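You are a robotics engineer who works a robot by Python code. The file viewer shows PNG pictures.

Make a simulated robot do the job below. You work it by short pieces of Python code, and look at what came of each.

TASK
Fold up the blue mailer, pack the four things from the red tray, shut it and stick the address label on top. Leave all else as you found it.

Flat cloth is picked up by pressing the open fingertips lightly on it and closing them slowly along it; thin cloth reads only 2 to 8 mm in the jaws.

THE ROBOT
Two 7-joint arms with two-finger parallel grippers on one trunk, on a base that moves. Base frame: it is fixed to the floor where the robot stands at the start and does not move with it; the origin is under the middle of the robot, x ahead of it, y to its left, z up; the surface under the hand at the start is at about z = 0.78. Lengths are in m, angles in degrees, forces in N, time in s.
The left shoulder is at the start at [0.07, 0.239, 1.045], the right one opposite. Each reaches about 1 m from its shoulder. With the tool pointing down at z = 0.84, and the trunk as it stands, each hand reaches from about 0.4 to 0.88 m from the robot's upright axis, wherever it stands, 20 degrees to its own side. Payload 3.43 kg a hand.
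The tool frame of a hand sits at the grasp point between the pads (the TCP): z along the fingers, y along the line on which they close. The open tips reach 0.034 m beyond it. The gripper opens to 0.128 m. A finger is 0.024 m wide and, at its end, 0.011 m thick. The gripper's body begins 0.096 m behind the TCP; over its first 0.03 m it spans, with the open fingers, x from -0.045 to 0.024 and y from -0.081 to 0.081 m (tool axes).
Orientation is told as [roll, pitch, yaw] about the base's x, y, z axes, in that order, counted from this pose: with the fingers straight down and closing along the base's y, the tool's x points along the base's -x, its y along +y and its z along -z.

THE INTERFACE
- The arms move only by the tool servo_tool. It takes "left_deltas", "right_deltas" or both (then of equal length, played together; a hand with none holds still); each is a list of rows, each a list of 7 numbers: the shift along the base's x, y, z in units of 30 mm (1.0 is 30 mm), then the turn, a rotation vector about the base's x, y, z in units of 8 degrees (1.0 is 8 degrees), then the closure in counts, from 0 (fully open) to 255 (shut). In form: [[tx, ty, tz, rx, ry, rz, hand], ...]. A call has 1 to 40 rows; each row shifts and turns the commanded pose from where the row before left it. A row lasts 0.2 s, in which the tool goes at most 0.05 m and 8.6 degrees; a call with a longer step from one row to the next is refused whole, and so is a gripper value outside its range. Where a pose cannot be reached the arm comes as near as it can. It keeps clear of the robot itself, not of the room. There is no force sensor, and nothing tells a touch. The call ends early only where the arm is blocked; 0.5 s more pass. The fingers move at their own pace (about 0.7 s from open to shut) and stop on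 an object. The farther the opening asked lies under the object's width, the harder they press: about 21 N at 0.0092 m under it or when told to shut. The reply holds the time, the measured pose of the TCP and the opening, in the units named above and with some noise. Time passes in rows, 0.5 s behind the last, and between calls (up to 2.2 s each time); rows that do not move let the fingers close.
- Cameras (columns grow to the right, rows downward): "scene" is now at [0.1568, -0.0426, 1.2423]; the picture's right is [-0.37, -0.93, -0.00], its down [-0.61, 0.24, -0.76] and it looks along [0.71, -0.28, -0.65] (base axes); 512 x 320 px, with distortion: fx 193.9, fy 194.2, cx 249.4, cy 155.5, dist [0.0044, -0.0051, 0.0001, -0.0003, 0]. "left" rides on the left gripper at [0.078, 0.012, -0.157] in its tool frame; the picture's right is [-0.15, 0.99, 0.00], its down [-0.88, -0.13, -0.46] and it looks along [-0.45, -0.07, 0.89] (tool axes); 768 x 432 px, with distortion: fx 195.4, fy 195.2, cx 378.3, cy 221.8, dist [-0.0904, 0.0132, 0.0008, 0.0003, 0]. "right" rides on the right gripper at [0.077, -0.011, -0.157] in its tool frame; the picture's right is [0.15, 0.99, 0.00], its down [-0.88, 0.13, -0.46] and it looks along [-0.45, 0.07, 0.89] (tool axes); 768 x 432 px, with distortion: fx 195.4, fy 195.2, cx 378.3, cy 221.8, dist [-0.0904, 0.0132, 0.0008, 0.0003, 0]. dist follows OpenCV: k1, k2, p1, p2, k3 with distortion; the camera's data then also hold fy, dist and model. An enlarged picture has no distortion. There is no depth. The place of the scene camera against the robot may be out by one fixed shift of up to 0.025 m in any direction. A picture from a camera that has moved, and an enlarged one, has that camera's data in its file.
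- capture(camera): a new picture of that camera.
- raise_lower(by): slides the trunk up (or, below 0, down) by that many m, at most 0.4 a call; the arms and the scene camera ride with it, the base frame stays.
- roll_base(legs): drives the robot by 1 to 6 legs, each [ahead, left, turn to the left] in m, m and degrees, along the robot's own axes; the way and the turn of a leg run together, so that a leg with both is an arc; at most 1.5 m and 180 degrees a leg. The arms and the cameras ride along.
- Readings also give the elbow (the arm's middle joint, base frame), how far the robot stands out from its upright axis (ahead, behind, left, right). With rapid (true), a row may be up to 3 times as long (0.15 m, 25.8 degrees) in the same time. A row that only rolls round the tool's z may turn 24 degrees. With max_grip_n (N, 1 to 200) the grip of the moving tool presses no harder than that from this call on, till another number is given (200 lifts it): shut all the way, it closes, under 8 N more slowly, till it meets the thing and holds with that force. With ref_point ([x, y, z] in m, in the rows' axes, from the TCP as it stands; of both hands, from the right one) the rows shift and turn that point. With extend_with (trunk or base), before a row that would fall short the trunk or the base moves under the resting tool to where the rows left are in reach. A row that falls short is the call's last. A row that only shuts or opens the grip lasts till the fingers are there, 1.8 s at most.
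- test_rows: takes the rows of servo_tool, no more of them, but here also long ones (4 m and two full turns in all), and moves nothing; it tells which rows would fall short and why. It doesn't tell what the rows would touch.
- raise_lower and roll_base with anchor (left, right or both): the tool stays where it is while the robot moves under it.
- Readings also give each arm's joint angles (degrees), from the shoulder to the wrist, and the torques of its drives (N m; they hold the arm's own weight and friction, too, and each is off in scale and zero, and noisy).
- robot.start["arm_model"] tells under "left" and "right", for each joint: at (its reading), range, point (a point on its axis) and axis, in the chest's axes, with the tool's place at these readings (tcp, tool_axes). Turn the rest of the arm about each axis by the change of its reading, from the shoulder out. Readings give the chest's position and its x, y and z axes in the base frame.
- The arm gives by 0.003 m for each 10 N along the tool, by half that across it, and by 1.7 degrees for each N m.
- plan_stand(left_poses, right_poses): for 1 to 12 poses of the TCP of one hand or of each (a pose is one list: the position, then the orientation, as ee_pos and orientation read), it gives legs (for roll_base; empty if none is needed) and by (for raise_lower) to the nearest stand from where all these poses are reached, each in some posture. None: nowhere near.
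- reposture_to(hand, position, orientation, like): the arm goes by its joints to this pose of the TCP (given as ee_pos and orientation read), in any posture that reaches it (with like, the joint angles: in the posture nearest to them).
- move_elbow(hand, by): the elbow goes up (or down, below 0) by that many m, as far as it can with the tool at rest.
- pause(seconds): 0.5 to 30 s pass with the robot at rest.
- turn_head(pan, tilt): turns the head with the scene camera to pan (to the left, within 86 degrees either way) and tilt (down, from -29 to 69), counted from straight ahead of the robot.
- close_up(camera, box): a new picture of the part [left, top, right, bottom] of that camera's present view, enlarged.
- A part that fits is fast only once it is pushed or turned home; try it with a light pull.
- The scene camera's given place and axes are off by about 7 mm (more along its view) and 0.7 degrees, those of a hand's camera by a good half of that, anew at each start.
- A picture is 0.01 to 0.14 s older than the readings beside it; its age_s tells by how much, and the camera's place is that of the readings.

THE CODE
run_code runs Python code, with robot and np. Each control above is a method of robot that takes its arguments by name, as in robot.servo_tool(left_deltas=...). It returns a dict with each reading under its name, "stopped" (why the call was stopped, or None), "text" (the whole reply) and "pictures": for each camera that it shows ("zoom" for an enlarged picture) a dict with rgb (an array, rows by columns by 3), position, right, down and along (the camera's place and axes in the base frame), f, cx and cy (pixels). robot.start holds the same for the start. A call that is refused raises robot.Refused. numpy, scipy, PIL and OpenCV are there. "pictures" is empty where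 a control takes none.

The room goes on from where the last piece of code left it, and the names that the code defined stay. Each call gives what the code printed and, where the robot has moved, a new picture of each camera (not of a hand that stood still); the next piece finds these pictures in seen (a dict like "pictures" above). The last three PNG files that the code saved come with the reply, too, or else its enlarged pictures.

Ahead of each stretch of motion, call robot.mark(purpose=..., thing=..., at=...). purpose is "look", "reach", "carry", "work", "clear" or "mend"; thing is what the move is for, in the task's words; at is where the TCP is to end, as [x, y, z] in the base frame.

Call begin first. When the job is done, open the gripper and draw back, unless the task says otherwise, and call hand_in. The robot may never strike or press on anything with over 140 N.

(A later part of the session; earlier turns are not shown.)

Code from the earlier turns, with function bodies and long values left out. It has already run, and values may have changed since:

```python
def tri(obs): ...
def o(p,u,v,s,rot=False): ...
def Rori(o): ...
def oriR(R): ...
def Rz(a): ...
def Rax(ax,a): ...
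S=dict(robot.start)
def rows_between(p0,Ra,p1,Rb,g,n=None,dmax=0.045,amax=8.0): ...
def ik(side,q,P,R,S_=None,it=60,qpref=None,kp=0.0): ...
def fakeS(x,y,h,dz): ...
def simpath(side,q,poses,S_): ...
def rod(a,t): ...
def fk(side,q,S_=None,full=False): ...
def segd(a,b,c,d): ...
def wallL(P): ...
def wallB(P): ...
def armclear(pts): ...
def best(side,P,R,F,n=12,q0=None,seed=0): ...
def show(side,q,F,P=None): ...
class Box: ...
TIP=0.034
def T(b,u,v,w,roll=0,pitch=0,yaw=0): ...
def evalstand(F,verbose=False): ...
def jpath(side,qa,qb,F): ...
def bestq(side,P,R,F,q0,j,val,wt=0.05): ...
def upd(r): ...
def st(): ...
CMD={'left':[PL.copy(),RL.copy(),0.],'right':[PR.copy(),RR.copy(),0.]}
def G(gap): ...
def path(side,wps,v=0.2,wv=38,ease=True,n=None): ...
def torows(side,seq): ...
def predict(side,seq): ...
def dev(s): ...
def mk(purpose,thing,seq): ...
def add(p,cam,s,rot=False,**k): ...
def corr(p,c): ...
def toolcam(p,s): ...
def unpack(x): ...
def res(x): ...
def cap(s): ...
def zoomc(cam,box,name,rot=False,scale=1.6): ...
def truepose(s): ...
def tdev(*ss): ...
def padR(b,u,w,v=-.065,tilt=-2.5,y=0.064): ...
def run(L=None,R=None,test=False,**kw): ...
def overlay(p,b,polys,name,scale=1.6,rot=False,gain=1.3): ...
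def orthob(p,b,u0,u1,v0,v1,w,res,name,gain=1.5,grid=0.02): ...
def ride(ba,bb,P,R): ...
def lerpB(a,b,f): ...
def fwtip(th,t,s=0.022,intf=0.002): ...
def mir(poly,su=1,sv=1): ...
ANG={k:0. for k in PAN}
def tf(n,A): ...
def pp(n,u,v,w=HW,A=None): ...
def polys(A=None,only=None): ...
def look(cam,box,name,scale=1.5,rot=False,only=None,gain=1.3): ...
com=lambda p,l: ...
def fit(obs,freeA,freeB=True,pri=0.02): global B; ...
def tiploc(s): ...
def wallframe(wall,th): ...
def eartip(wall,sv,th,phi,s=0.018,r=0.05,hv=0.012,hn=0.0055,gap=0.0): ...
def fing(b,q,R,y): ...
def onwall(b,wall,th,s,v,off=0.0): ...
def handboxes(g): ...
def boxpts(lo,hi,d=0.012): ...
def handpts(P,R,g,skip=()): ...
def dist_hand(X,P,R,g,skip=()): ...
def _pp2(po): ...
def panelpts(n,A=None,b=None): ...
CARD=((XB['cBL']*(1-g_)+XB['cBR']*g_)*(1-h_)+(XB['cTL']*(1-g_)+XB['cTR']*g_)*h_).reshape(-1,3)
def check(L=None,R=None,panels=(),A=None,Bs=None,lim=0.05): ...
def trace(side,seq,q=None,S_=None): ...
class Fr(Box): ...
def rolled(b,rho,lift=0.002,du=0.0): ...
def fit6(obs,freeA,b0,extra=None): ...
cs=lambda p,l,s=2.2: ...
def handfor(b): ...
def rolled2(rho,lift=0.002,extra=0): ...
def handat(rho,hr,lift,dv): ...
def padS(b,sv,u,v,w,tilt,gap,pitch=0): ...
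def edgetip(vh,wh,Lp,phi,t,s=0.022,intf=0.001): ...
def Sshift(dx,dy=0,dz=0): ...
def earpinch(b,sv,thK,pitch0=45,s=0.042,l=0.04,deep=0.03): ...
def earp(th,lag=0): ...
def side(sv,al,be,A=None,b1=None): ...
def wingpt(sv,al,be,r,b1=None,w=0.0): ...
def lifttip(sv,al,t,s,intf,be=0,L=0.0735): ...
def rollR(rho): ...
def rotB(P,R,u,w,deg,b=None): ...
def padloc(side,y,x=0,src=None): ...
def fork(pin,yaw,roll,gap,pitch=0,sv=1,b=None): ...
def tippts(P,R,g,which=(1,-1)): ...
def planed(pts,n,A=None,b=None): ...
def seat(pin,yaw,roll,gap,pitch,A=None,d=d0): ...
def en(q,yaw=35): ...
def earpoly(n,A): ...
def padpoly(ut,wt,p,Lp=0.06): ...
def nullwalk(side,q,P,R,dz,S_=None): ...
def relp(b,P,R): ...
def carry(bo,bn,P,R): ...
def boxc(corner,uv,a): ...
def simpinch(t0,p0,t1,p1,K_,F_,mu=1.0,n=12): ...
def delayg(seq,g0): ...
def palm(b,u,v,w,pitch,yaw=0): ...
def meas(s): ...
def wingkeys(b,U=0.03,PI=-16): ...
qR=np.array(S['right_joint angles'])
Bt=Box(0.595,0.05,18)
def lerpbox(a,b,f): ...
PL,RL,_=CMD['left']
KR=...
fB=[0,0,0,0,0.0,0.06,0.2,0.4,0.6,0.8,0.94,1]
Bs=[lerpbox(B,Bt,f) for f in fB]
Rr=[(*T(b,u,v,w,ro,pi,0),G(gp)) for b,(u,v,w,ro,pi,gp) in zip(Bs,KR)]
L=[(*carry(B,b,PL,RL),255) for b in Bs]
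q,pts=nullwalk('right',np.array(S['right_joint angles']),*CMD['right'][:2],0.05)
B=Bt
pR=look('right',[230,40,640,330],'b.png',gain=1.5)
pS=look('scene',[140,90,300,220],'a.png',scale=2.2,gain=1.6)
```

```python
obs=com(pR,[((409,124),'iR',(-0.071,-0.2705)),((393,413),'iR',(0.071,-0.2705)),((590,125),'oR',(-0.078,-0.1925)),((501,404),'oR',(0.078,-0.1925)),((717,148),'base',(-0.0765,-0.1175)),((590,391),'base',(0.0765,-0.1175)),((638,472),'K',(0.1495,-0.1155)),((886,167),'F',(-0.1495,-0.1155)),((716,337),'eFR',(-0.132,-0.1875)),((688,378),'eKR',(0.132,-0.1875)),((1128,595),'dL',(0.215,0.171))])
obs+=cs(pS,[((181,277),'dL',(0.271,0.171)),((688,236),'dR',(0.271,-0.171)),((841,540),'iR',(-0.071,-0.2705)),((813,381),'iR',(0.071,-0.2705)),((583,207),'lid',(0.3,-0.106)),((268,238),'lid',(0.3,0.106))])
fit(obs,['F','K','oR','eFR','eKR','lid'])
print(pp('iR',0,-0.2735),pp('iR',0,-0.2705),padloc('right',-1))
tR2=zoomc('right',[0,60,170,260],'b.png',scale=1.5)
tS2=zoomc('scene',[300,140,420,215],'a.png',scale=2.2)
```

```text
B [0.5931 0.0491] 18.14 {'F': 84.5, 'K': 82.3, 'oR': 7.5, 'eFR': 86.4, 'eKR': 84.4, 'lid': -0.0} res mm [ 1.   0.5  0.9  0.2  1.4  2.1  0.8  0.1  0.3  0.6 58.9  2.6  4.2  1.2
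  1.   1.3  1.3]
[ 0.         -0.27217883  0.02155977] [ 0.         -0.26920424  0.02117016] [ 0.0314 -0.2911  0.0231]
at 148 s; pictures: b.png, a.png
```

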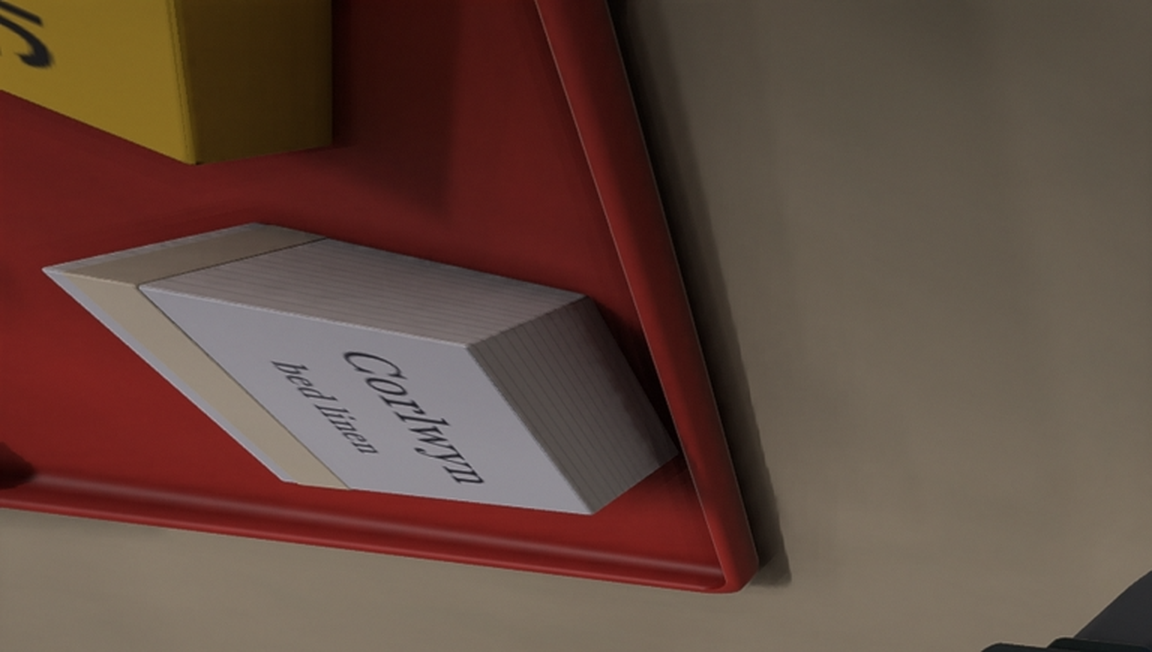

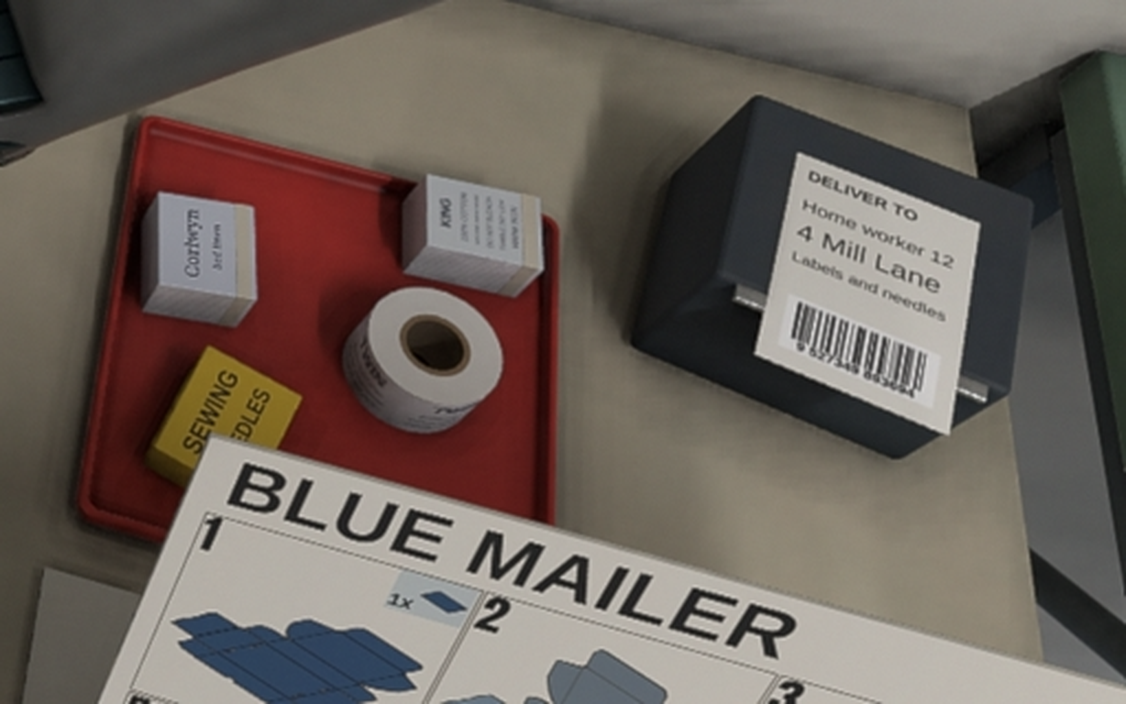

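```python
U=0.03;PI=-16
def wtip(al,be,s,intf=0.0008):
    if al+be<=75: return lifttip(-1,al,15,s,intf,be,0.074)
    v,w=wingpt(-1,al,be,0.074-s);ph=np.radians(al+be)
    return v-intf*np.sin(ph),w+intf*np.cos(ph)-0.002*np.cos(ph)*(al+be>90)
pts_=[(0.286,0.013,0.1),(0.278,0.0072,0.1),(0.271,0.0068,0.1)]
for al,be,s,gp in[(7.5,0,0.015,0.1),(6,12,0.015,0.1),(10,18,0.015,0.1),(18,20,0.015,0.1),(28,21,0.015,0.093),(38,22,0.016,0.083),(48,23,0.018,0.07),(56,24,0.02,0.056),(60,24,0.021,0.048)]:
    pts_.append((*wtip(al,be,s),gp))
print(np.round(pts_,4))
Rr=delayg([padS(B,-1,U,v,w,15,gp,PI) for v,w,gp in pts_],CMD['right'][2])
check(None,Rr,panels=('eFR','eKR','dR','lid','K'))
if run(None,Rr,test=True):
    mk('work','blue mailer',Rr);run(None,Rr)
    ANG.update(side(-1,60,24))
    print(np.round(armclear(fk('right',np.array(S['right_joint angles']),S,True)[2]),3))
    pR=look('right',[260,40,600,300],'b.png',gain=1.6)
    pS=look('scene',[200,130,290,210],'a.png',scale=2.2,gain=1.6)
```

```text
[[0.286  0.013  0.1   ]
 [0.278  0.0072 0.1   ]
 [0.271  0.0068 0.1   ]
 [0.2672 0.006  0.1   ]
 [0.2646 0.0178 0.1   ]
 [0.2588 0.0358 0.1   ]
 [0.249  0.0578 0.1   ]
 [0.2337 0.0813 0.093 ]
 [0.2141 0.1006 0.083 ]
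 [0.1909 0.115  0.07  ]
 [0.1717 0.1226 0.056 ]
 [0.163  0.1251 0.048 ]]
{'R-table(body)': (0.03, 3, ''), 'R-eFR': (0.041, 6, 'tip'), 'R-eKR': (0.024, 6, 'tip'), 'R-dR': (0.045, 6, 'tip')}
 pred right [  86.   12. -120.  110.   52.  -51.  107.] elb [ 0.69 -0.45  1.33] min wall,card [0.456 0.081] err 0.0
13 rows: every row is in reach
right at [0.658, -0.0853, 0.9455] dev mm [-0.9  0.1  1.6] rot [0.2 0.2 0.1] gap 0.0485 q [85, 12, -119, 110, 52, -52, 107] elb [ 0.69 -0.46  1.32]
[0.456 0.181]
at 151 s; pictures: scene, right, b.png, a.png
```

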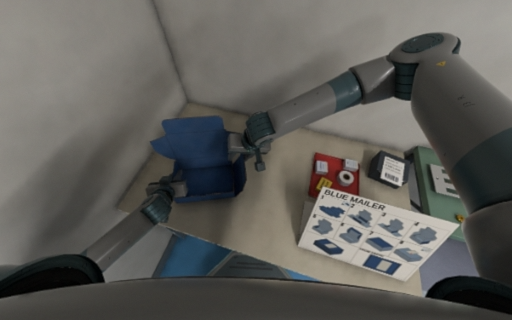

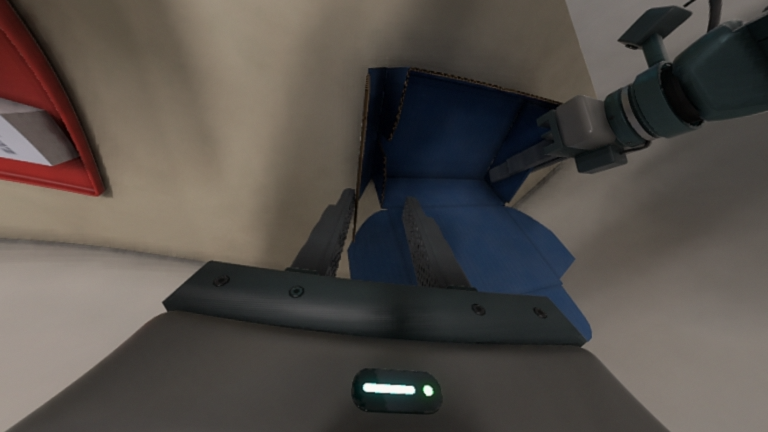

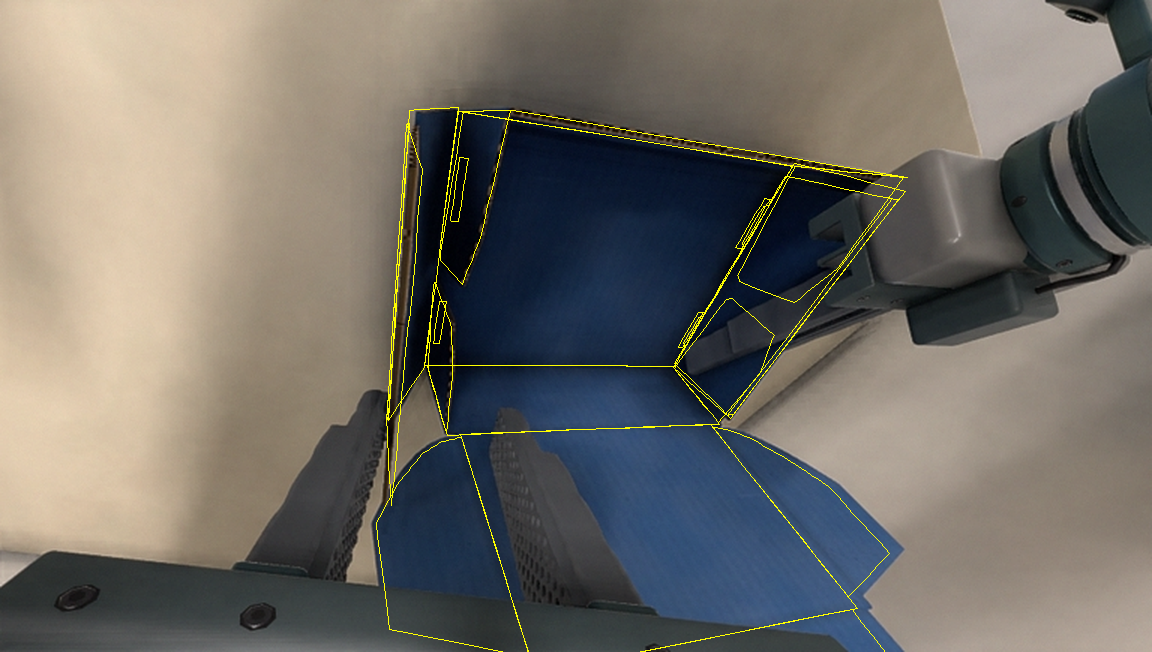

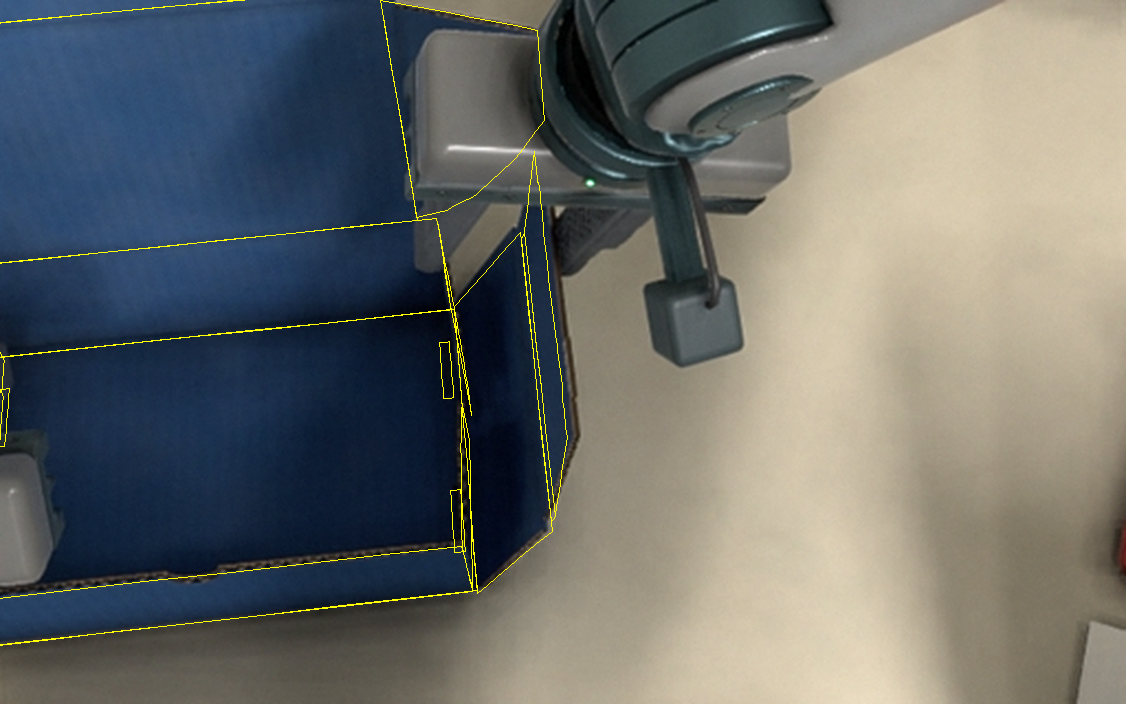

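```python
pts_=[]
for al,be,s,gp in[(65,25,0.021,0.043),(74,26,0.021,0.038),(81,30,0.021,0.033),(84.5,40,0.021,0.028),(85.5,53,0.021,0.028),(85.5,66,0.021,0.028),(85.5,76,0.021,0.028),(85.5,80,0.021,0.028),(85.5,81,0.021,0.015),(85.5,81,0.021,0.002)]:
    pts_.append((*wtip(al,be,s),gp))
print(np.round(pts_,4))
Rr=delayg([padS(B,-1,U+0.006*min(1,i/5),v,w,15,gp,PI) for i,(v,w,gp) in enumerate(pts_)],CMD['right'][2])
check(None,Rr,panels=('eFR','eKR','dR','lid','K'))
if run(None,Rr,test=True):
    mk('work','blue mailer',Rr);run(None,Rr)
    ANG.update(side(-1,85.5,81))
    pR=look('right',[260,40,600,300],'b.png',gain=1.8)
    pS=look('scene',[190,130,280,210],'a.png',scale=2.2,gain=2.0)
    pL=look('left',[0,130,260,330],'c.png',gain=2.0)
```

```text
[[0.1511 0.1286 0.043 ]
 [0.1298 0.1325 0.038 ]
 [0.11   0.1322 0.033 ]
 [0.0935 0.1273 0.028 ]
 [0.0816 0.1191 0.028 ]
 [0.0739 0.1093 0.028 ]
 [0.0697 0.1007 0.028 ]
 [0.0684 0.0971 0.028 ]
 [0.0681 0.0961 0.015 ]
 [0.0681 0.0961 0.002 ]]
{'R-eKR': (0.039, 9, 'tip'), 'R-dR': (0.046, 9, 'tip'), 'R-lid': (0.041, 8, 'tip'), 'R-K': (0.044, 8, 'tip')}
 pred right [  80.    2. -119.  100.   52.  -52.  108.] elb [ 0.68 -0.38  1.29] min wall,card [0.375 0.186] err 0.0
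11 rows: every row is in reach
right at [0.6423, -0.0154, 0.9101] dev mm [ 0.4 -0.9  1.1] rot [-0.   0.2  0.1] gap 0.0 q [81, 2, -119, 100, 52, -52, 108] elb [ 0.68 -0.38  1.29]
at 154 s; pictures: scene, right, b.png, a.png, c.png
```

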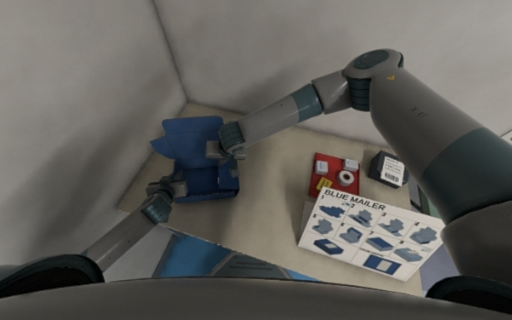

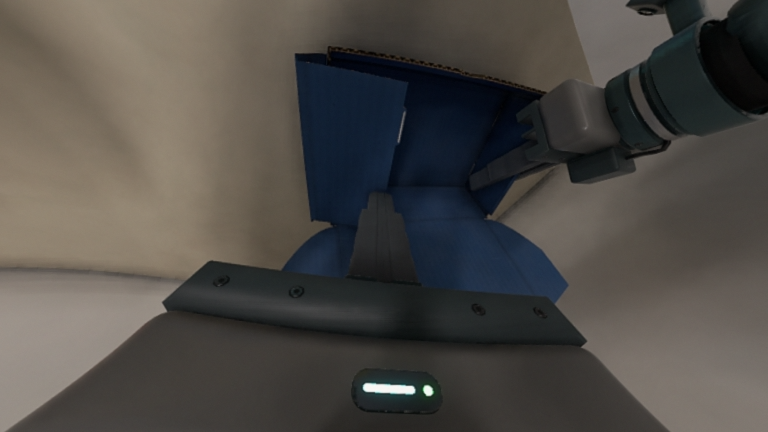

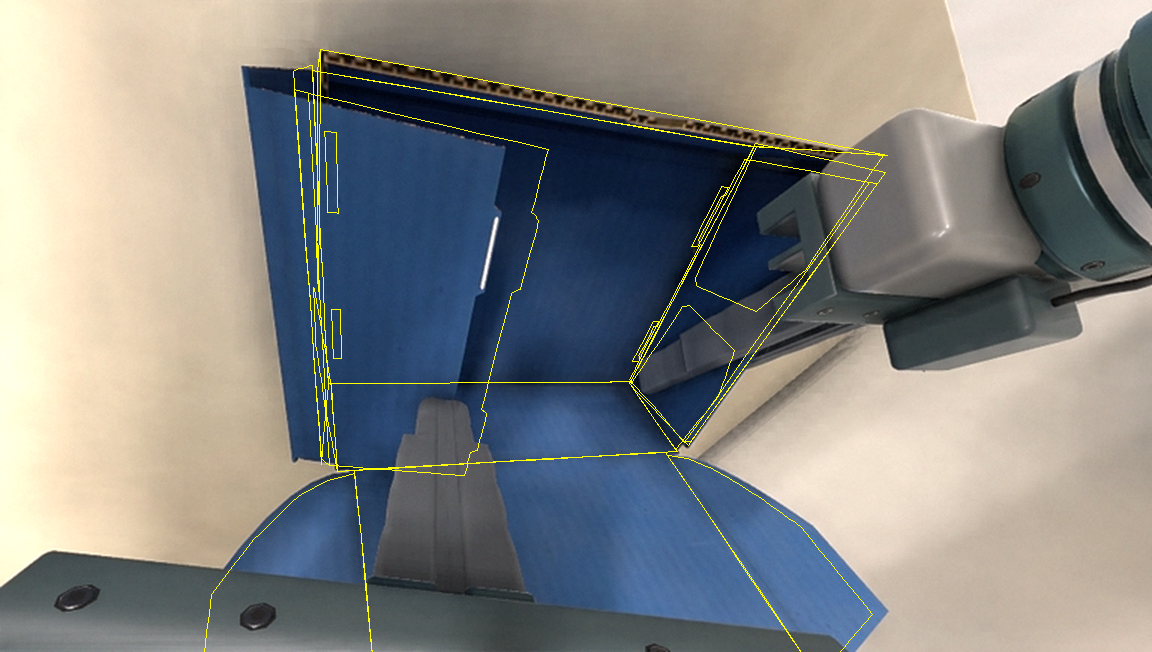

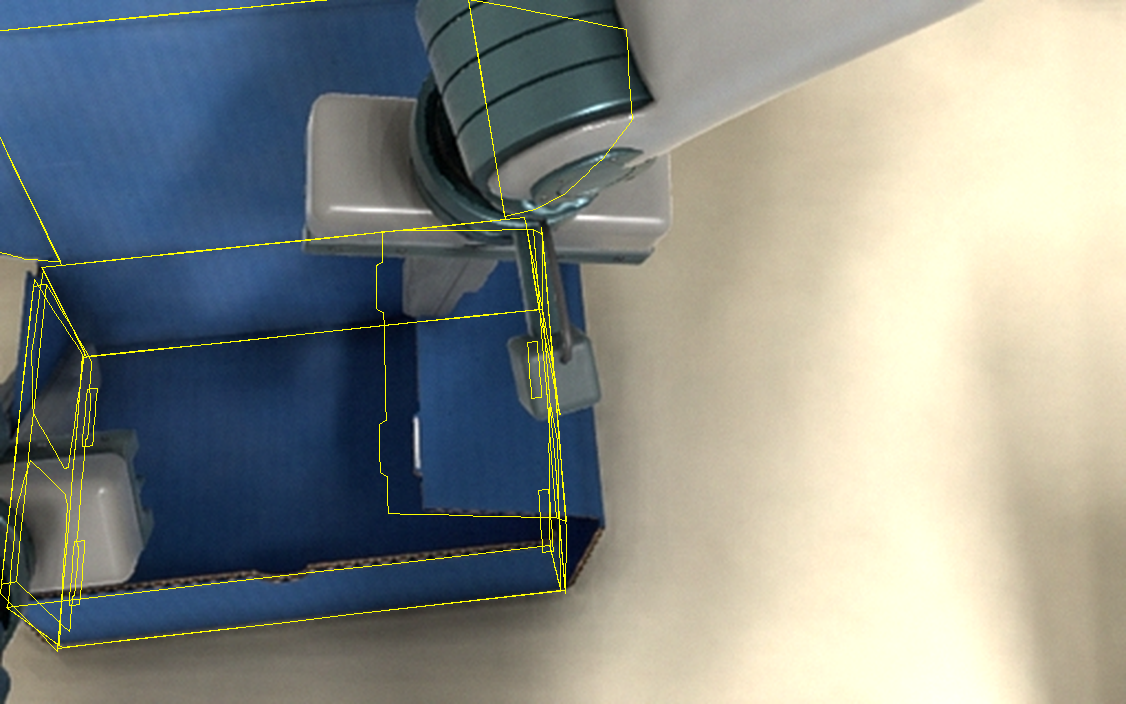

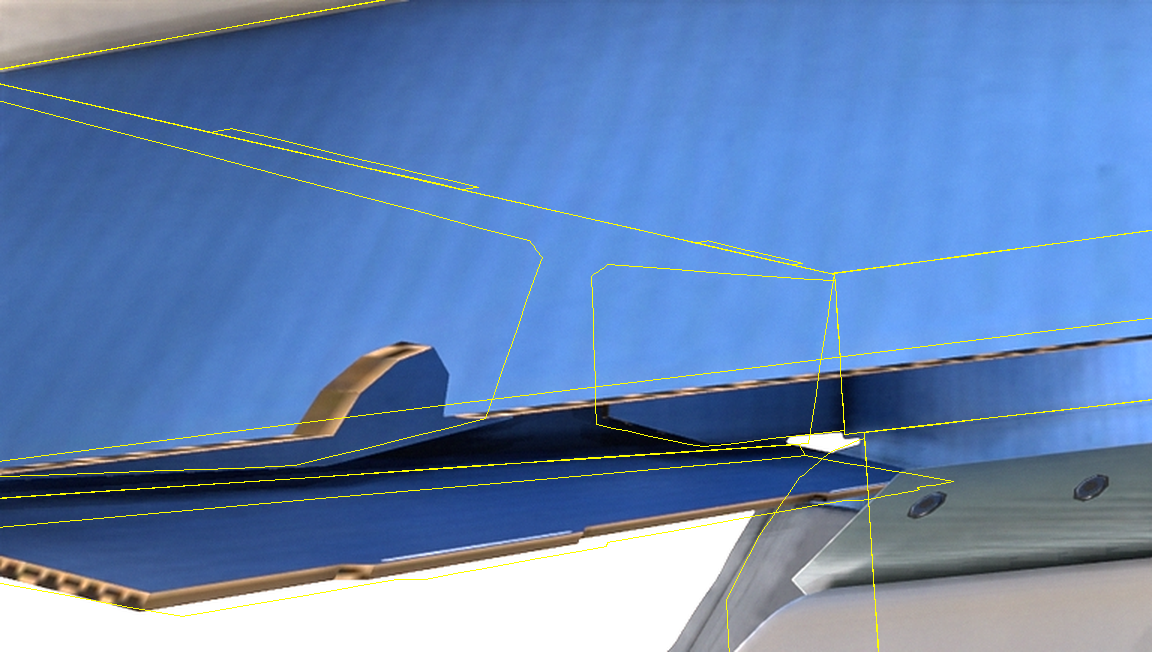

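```python
obs=com(pR,[((505,147),'iR',(-0.071,-0.2705)),((497,217),'iR',(-0.052,-0.2735)),((483,290),'iR',(-0.029,-0.2735)),((247,67),'oR',(-0.078,-0.1925)),((293,461),'oR',(0.078,-0.1925)),((325,53),'F',(-0.1495,-0.1155)),((632,382),'base',(0.0765,0.1175))])
obs+=cs(pS,[((423,507),'iR',(-0.071,-0.2705)),((603,527),'oR',(-0.078,-0.1925)),((565,591),'base',(-0.0765,-0.1175))])
obs+=com(pL,[((146,603),'iR',(-0.071,-0.2705))])
ANG['oR']=74
fit(obs,['F','oR','iR'])
for n,q in [('eFR',(-0.1445,-0.1625)),('eKR',(0.1445,-0.1625)),('oR',(0,-0.1925)),('iR',(0,-0.199)),('iR',(0,-0.2705))]: print(n,pp(n,*q).round(4))
print(planed(tippts(*meas('right'),255),'iR').round(4),padloc('right',1))
pR1=look('right',[340,160,420,230],'b.png',gain=2.2)
```

```text
B [0.5937 0.0503] 18.09 {'F': 84.3, 'oR': 74.3, 'iR': 51.3} res mm [1.2 0.3 0.8 0.8 1.9 0.2 1.1 1.1 2.3 1.3 1.9]
eFR [-0.0366 -0.1184  0.0736]
eKR [ 0.0392 -0.1201  0.0749]
oR [ 0.     -0.1377  0.0735]
iR [ 0.     -0.135   0.0794]
iR [ 0.     -0.0656  0.0966]
[[ 0.0461 -0.2679 -0.0036]
 [ 0.0461 -0.2754 -0.0037]
 [ 0.024  -0.268   0.0027]
 [ 0.024  -0.2755  0.0025]
 [ 0.0461 -0.2669 -0.0035]
 [ 0.0461 -0.2594 -0.0034]
 [ 0.024  -0.267   0.0027]
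 [ 0.024  -0.2595  0.0029]] [ 0.0352 -0.0671  0.0966]
at 154 s; pictures: b.png
```

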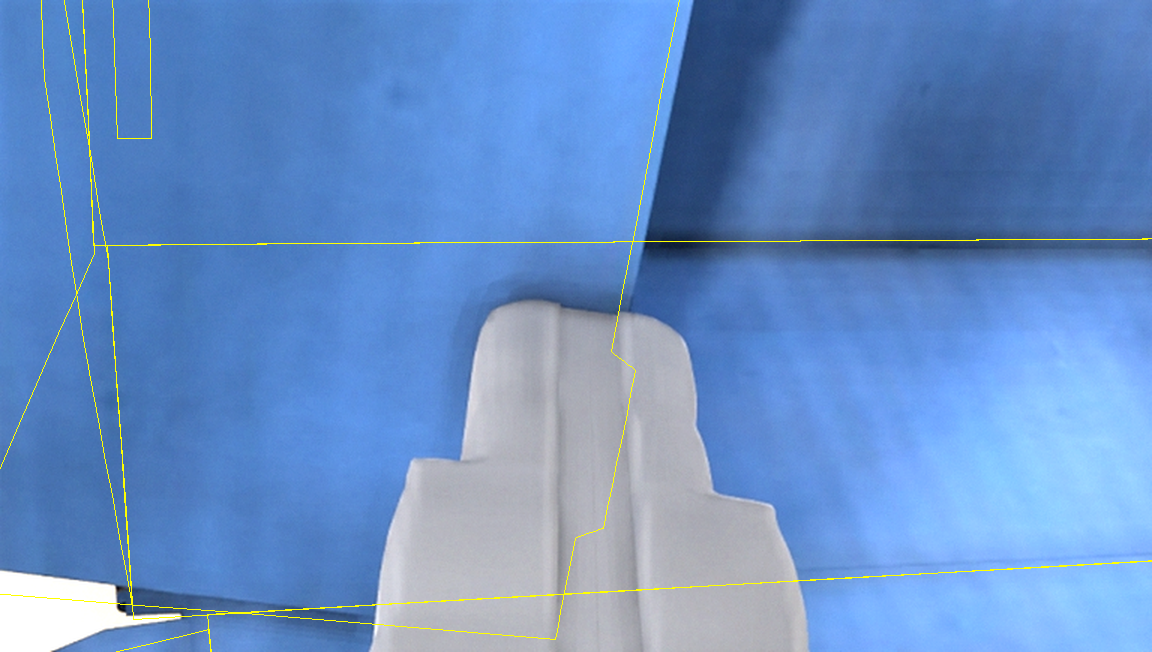

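```python
def wallR(al,ph,u,r,d=0.0):
    be=ph-al;return pp('iR',u,-(0.199+r),d,side(-1,al,be,b1=0.445*be))
print(wallR(74.3,166.1,0.035,0.0684,-0.0004),padloc('right',1),B.loc(meas('right')[0]+meas('right')[1][:,2]*TIP))
off=padloc('right',1)+np.array([0,-0.001,0])-wallR(74.3,166.1,0.035,0.0684,-0.0004);print(off)
seq=[(72,166,14,-14,0.002),(68.5,165.5,12,-10,0.002),(65,165,10,-6,0.002),(63,165,8,-4,0.002)]+[(63,165,8,-4,g) for g in(0.008,0.016,0.025,0.034,0.043,0.052,0.061,0.070,0.078,0.084)]
Rr=delayg([fork(wallR(al,ph,0.035,0.0684)+off+np.array([0,0.001*(gp<0.003),0.0004]),0,t,gp,p,sv=-1) for al,ph,t,p,gp in seq],CMD['right'][2])
Ae=side(-1,63,102,b1=45)
print(padloc('right',-1,src=Rr[-1]),pp('oR',0,-0.1925,0,Ae),pp('iR',0,-0.199,0,Ae))
check(None,Rr,panels=('eFR','eKR','dR','lid','K','tuck'))
if run(None,Rr,test=True):
    mk('mend','blue mailer',Rr);run(None,Rr)
    ANG.update(Ae)
    pR=look('right',[260,40,520,280],'b.png',gain=1.8)
    pL=look('left',[0,180,260,330],'c.png',gain=2.0)
```

```text
[ 0.035      -0.06904388  0.09746744] [ 0.0352 -0.0671  0.0966] [ 0.03504958 -0.0690128   0.0974981 ]
[ 0.0002      0.00094388 -0.00086744]
[ 0.0352 -0.166   0.0811] [ 0.        -0.1527076  0.0675353] [ 0.         -0.14987714  0.07556306]
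{'R-eFR': (0.041, 8, 'tip'), 'R-eKR': (0.013, 8, 'tip'), 'R-dR': (0.039, 7, 'tip'), 'R-lid': (0.041, 6, 'tip'), 'R-K': (0.042, 7, 'tip'), 'R-tuck': (0.048, 3, 'body')}
 pred right [  84.    3. -121.   93.   77.  -51.   86.] elb [ 0.68 -0.38  1.31] min wall,card [0.35  0.193] err 0.0
15 rows: every row is in reach
right at [0.6636, -0.062, 0.9028] dev mm [-1.4  0.3  1.3] rot [ 0.1 -0.1  0.2] gap 0.0838 q [84, 3, -121, 93, 77, -51, 87] elb [ 0.69 -0.39  1.32]
at 157 s; pictures: scene, right, b.png, c.png
```

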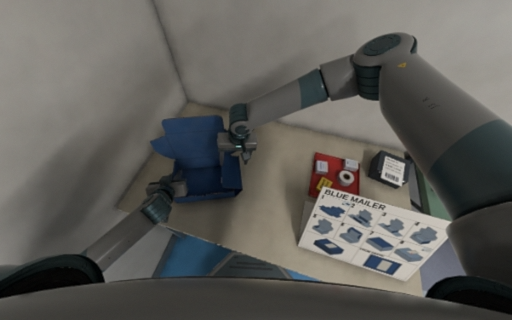

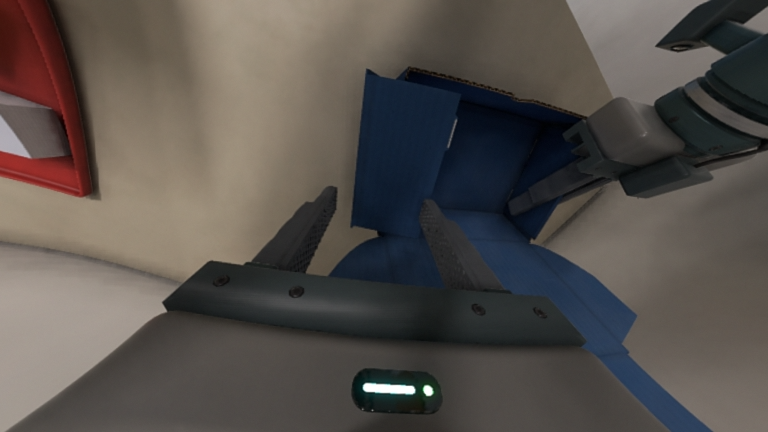

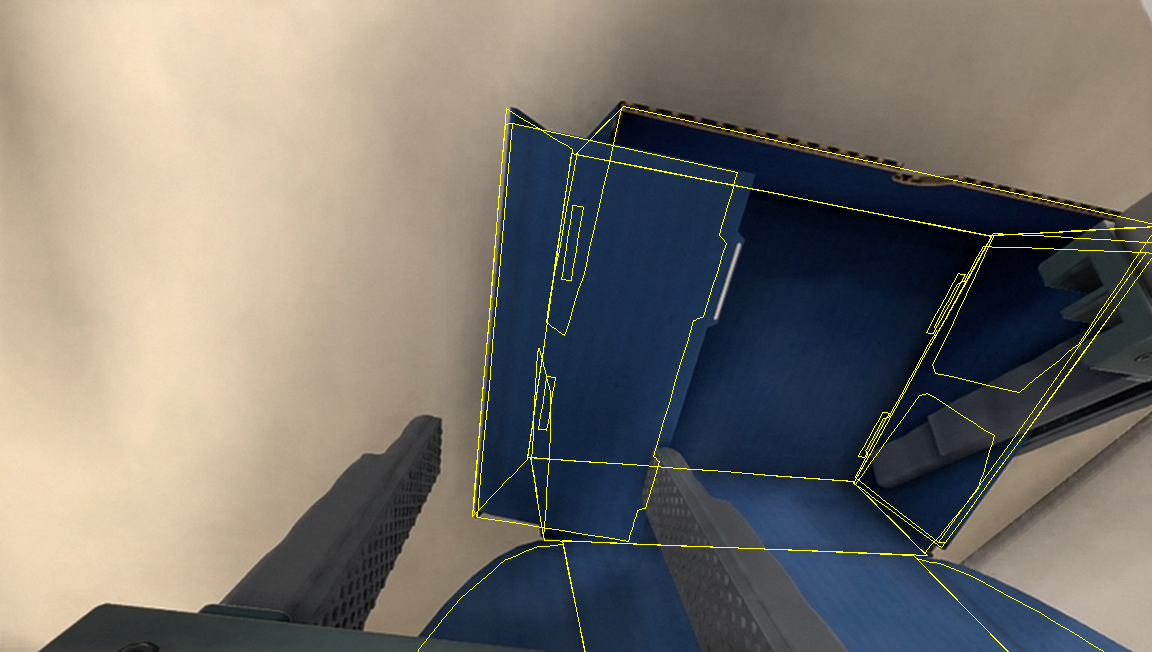

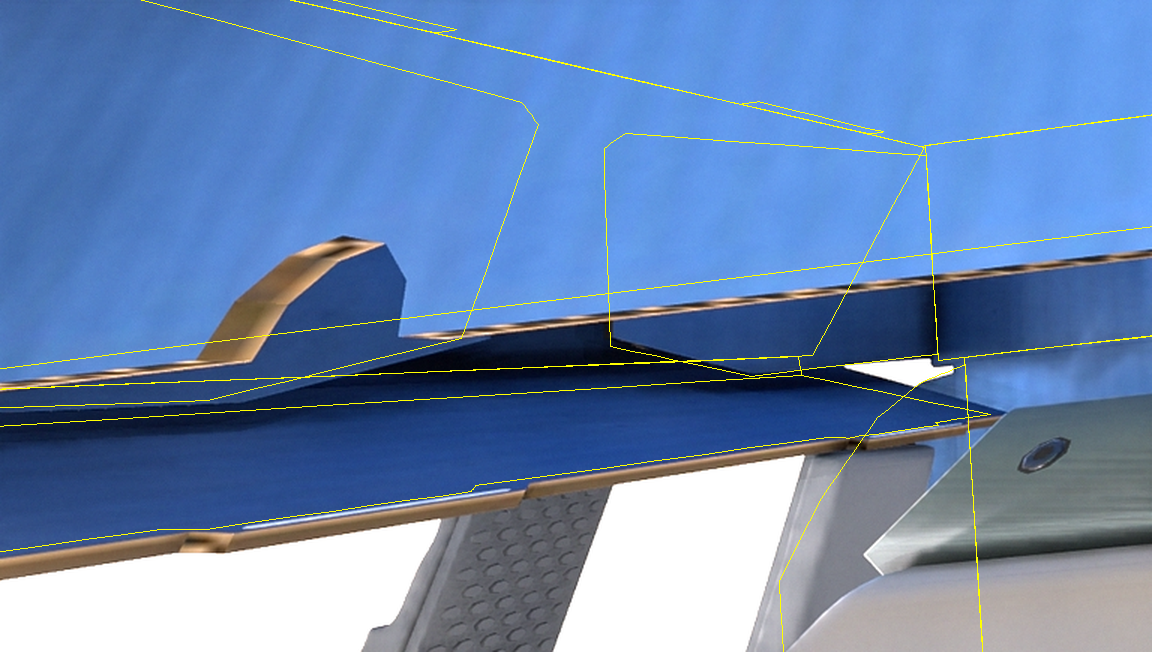

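```python
Xi0=padloc('right',1);print(Xi0)
def outR(al,w): 
    s=w/np.sin(np.radians(al));return pp('oR',0,-(0.1175+s),0,side(-1,al,0))
def row2(Xi,al,wout,p,gap=None):
    Xo=outR(al,min(wout,Xi[2]));dv=Xi[1]-Xo[1];dw=Xi[2]-min(wout,Xi[2])
    if dw<0.004: dv=Xi[1]-outR(al,0.075)[1]
    return Xi,np.degrees(np.arctan2(dw,dv)),np.hypot(dv,dw),p
rows=[(Xi0,13,0.084,-4),(Xi0,20,0.0805,-4),(Xi0,25.5,0.076,-4)]
for al in(67,73,78): rows.append(row2(Xi0+np.array([0,0,-0.0003*(al-63)/2]),al,0.059,-4))
for al,ph,u,wo,p in[(82.5,174,0.035,0.060,-4),(85.5,182,0.035,0.060,-5),(86,194,0.035,0.058,-6),(86.5,206,0.036,0.054,-9),(87,218,0.038,0.05,-15),(87.3,229,0.041,0.05,-22),(87.6,239,0.044,0.05,-29),(88,248,0.047,0.05,-36),(88.4,255,0.050,0.05,-43),(88.7,260,0.052,0.05,-49)]:
    rows.append(row2(wallR(al,ph,u,0.051),al,wo,p))
for r_ in rows: print(np.round(r_[0],4),round(r_[1],1),round(r_[2],4),r_[3])
```

```text
[ 0.0352 -0.0828  0.0928]
[ 0.0352 -0.0828  0.0928] 13 0.084 -4
[ 0.0352 -0.0828  0.0928] 20 0.0805 -4
[ 0.0352 -0.0828  0.0928] 25.5 0.076 -4
[ 0.0352 -0.0828  0.0922] 28.6 0.0694 -4
[ 0.0352 -0.0828  0.0913] 30.9 0.0629 -4
[ 0.0352 -0.0828  0.0905] 33.0 0.0579 -4
[ 0.035  -0.0731  0.0877] 27.4 0.0603 -4
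[ 0.035  -0.0683  0.0807] 20.5 0.0589 -5
[ 0.035  -0.0684  0.0697] 12.1 0.0557 -6
[ 0.036  -0.0707  0.0592] 5.8 0.0516 -9
[ 0.038  -0.0751  0.0495] 0.0 0.0476 -15
[ 0.041  -0.0809  0.0418] 0.0 0.0414 -22
[ 0.044  -0.0874  0.0359] 0.0 0.0346 -29
[ 0.047  -0.0937  0.0318] 0.0 0.0277 -36
[ 0.05   -0.0989  0.0293] 0.0 0.022 -43
[ 0.052  -0.1028  0.028 ] 0.0 0.0177 -49
at 157 s; pictures: none, as the robot has not moved
```

```python
KK=[(0.0352,-0.0828,0.0928,13,0.084,-4),(0.0352,-0.0828,0.0928,20,0.0805,-4),(0.0352,-0.0828,0.0928,25.5,0.0755,-4),(0.0352,-0.0828,0.0922,28,0.0695,-4),(0.0352,-0.0815,0.0912,29.5,0.064,-4),(0.0352,-0.0775,0.0898,29,0.0605,-4),(0.0352,-0.0725,0.087,26,0.0605,-4),(0.0352,-0.069,0.0807,20,0.0572,-5),(0.036,-0.0692,0.0697,12,0.054,-6),(0.038,-0.0716,0.0592,5.5,0.0505,-9),(0.041,-0.0758,0.0495,0,0.047,-15),
(0.045,-0.0815,0.0418,0,0.041,-22),(0.049,-0.088,0.036,0,0.0342,-29),(0.053,-0.0942,0.032,0,0.0274,-36),(0.056,-0.0992,0.029,0,0.022,-43),(0.058,-0.103,0.027,0,0.0177,-49),(0.059,-0.107,0.0255,0,0.0135,-53)]
KP=[fork((u,v,w+0.010*np.sin(np.radians(-p))*(i>6)),0,t,gp,p,sv=-1) for i,(u,v,w,t,gp,p) in enumerate(KK)]
check(None,KP,panels=('F','dR','lid','K','tuck'))
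Rr=delayg(KP[:10],CMD['right'][2])
if run(None,delayg(KP,CMD['right'][2]),test=True):
    mk('work','blue mailer',Rr);run(None,Rr)
    ANG.update(side(-1,86.7,120,b1=52));ANG.update(eFR=89,eKR=89)
    pR=look('right',[260,40,520,280],'b.png',gain=1.9)
    pS=look('scene',[190,130,280,210],'a.png',scale=2.2,gain=2.0)
```

```text
{'R-table(body)': (0.044, 16, ''), 'R-F': (0.03, 16, 'body'), 'R-dR': (0.038, 6, 'body'), 'R-lid': (0.036, 14, 'tip'), 'R-K': (0.016, 16, 'tip'), 'R-tuck': (0.048, 0, 'body')}
 pred right [  70.  -10. -140.   96.   13.  -83.  137.] elb [ 0.63 -0.3   1.21] min wall,card [0.35  0.113] err 0.0
18 rows: every row is in reach
right at [0.655, -0.0333, 0.8743] dev mm [-0.8  1.3  1.5] rot [ 0.  -0.  -0.1] gap 0.0516 q [81, -2, -122, 90, 68, -53, 95] elb [ 0.68 -0.35  1.29]
at 160 s; pictures: scene, right, b.png, a.png
```

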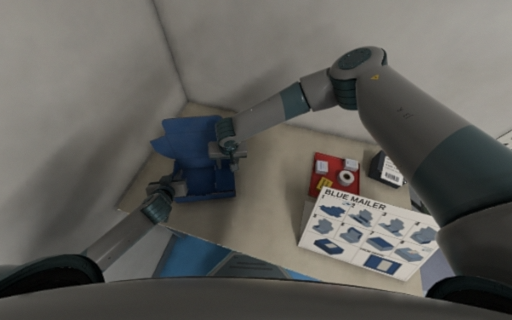

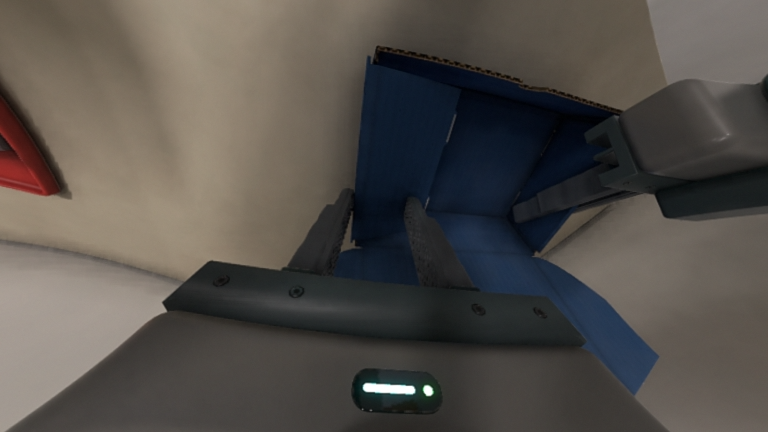

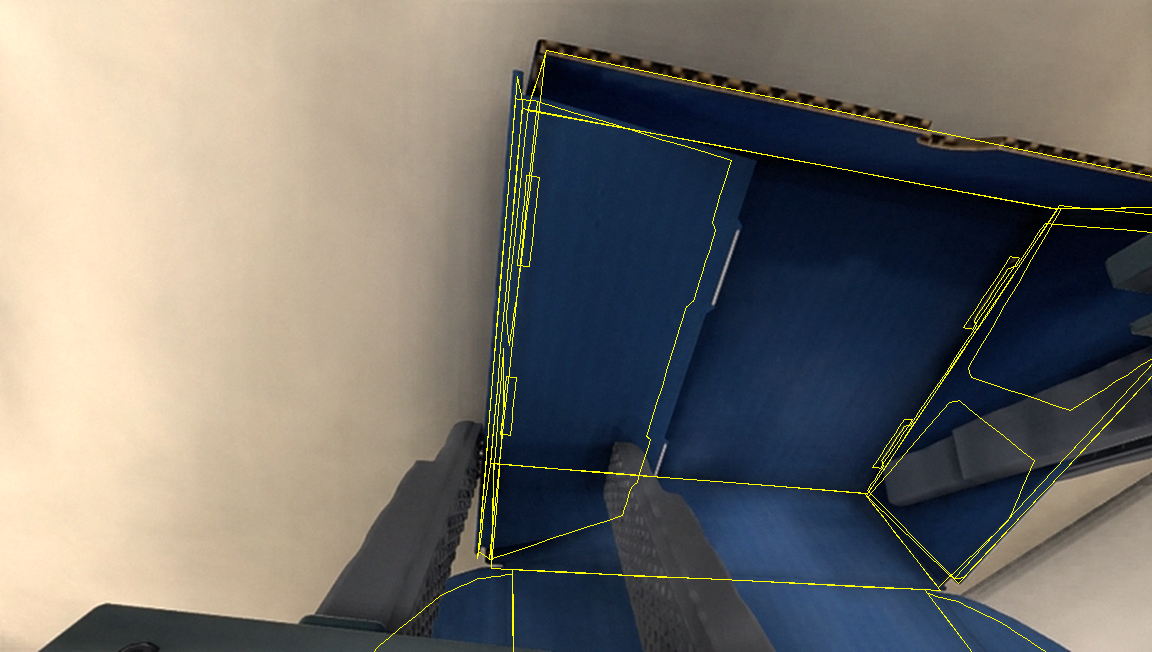

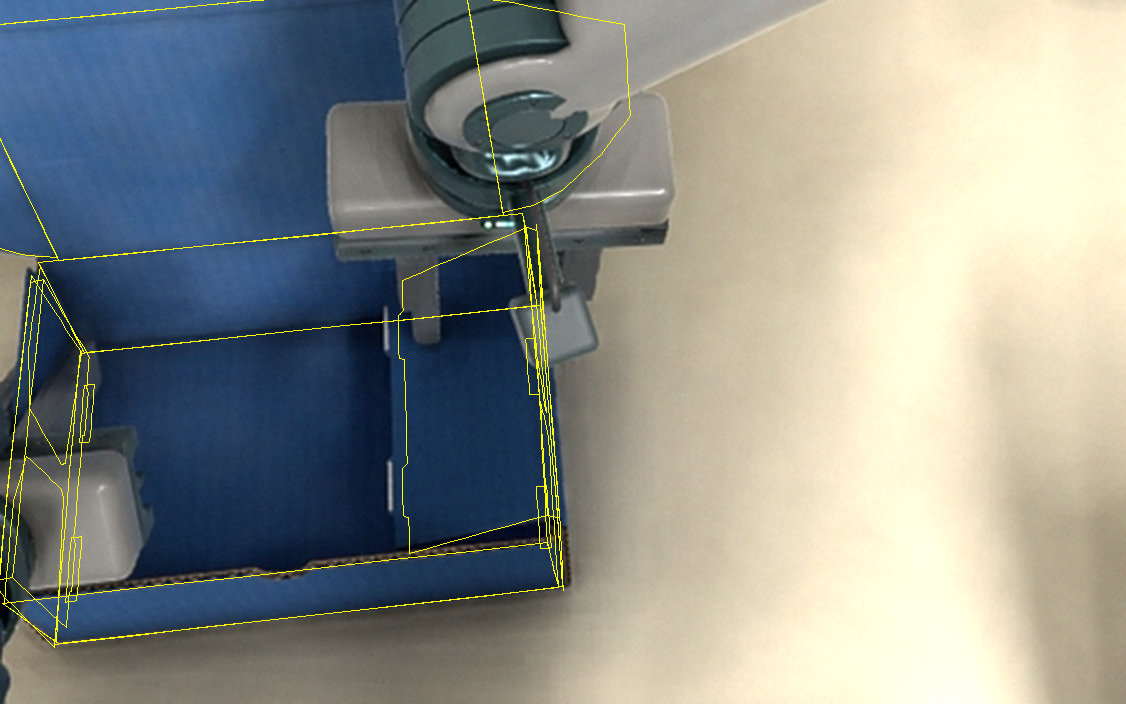

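```python
VR=-0.1148
Rr=delayg(KP[10:]+[(*palm(B,-0.060,VR,0.087,-55),G(0.009))],CMD['right'][2])
Rr[-1]=(Rr[-1][0],Rr[-1][1],255);Rr.append(Rr[-1])
print(B.loc(Rr[-1][0]+Rr[-1][1][:,2]*TIP))
check(None,Rr,panels=('F','K'))
if run(None,Rr,test=True):
    mk('work','blue mailer',Rr);run(None,Rr)
    ANG.update(side(-1,90,180,b1=63))
    print(np.round(armclear(fk('right',np.array(S['right_joint angles']),S,True)[2]),3))
    pR=look('right',[330,170,460,300],'b.png',gain=2.4,only=['base','oR'])
    pS=look('scene',[170,150,260,225],'a.png',scale=2.2,gain=2.2,only=['base'])
```

```text
[ 0.0602556  -0.1148      0.03209471]
{'R-table(body)': (0.04, 9, ''), 'R-F': (0.024, 7, 'body'), 'R-K': (0.015, 9, 'tip')}
 pred right [  70.  -10. -141.   95.   11.  -85.  138.] elb [ 0.63 -0.3   1.2 ] min wall,card [0.35  0.107] err 0.0
10 rows: every row is in reach
right at [0.6572, -0.0445, 0.8384] dev mm [-2.9  4.3  5.8] rot [1.3 0.1 0.7] gap 0.0192 q [61, -2, -128, 96, 0, -86, 123] elb [ 0.62 -0.36  1.15]
[0.422 0.052]
at 163 s; pictures: scene, right, b.png, a.png
```

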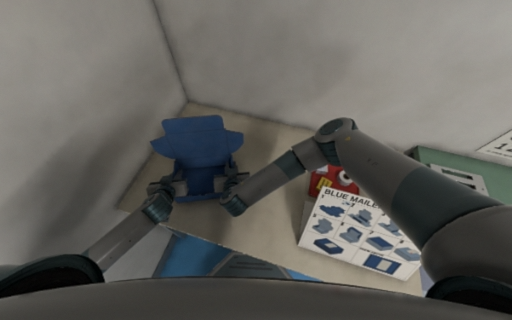

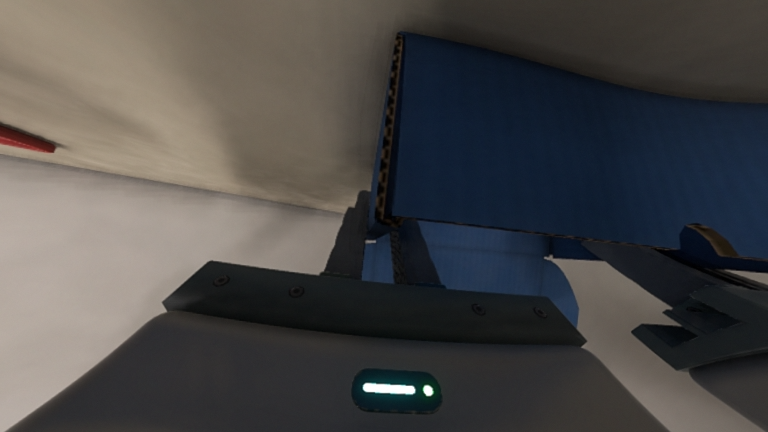

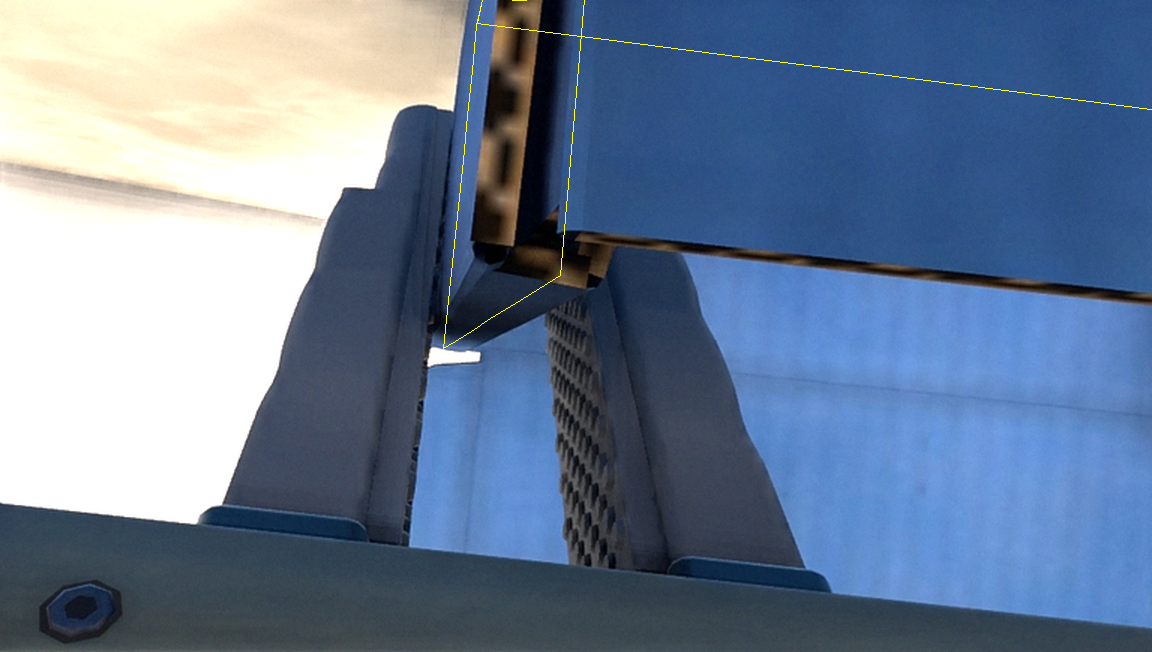

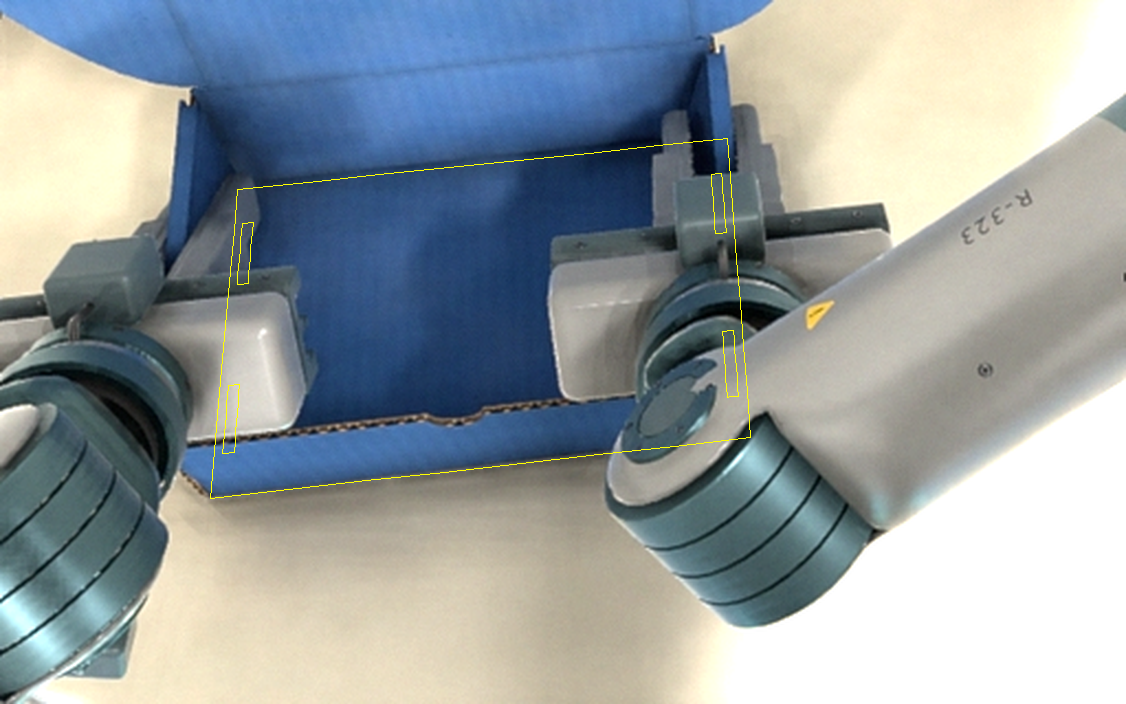

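```python
Rr=[(*palm(B,-0.061,VR+0.001,w,-55),255) for w in(0.091,0.094,0.0955,0.0955)]
mk('work','blue mailer',Rr);run(None,Rr)
pR=look('right',[330,170,460,300],'b.png',gain=2.4,only=['base','oR'])
```

```text
right at [0.6578, -0.0472, 0.8434] dev mm [-1.1  1.   2.3] rot [0.8 0.1 0.6] gap 0.0175 q [61, -1, -127, 97, 0, -87, 122] elb [ 0.62 -0.37  1.15]
at 164 s; pictures: scene, right, b.png
```

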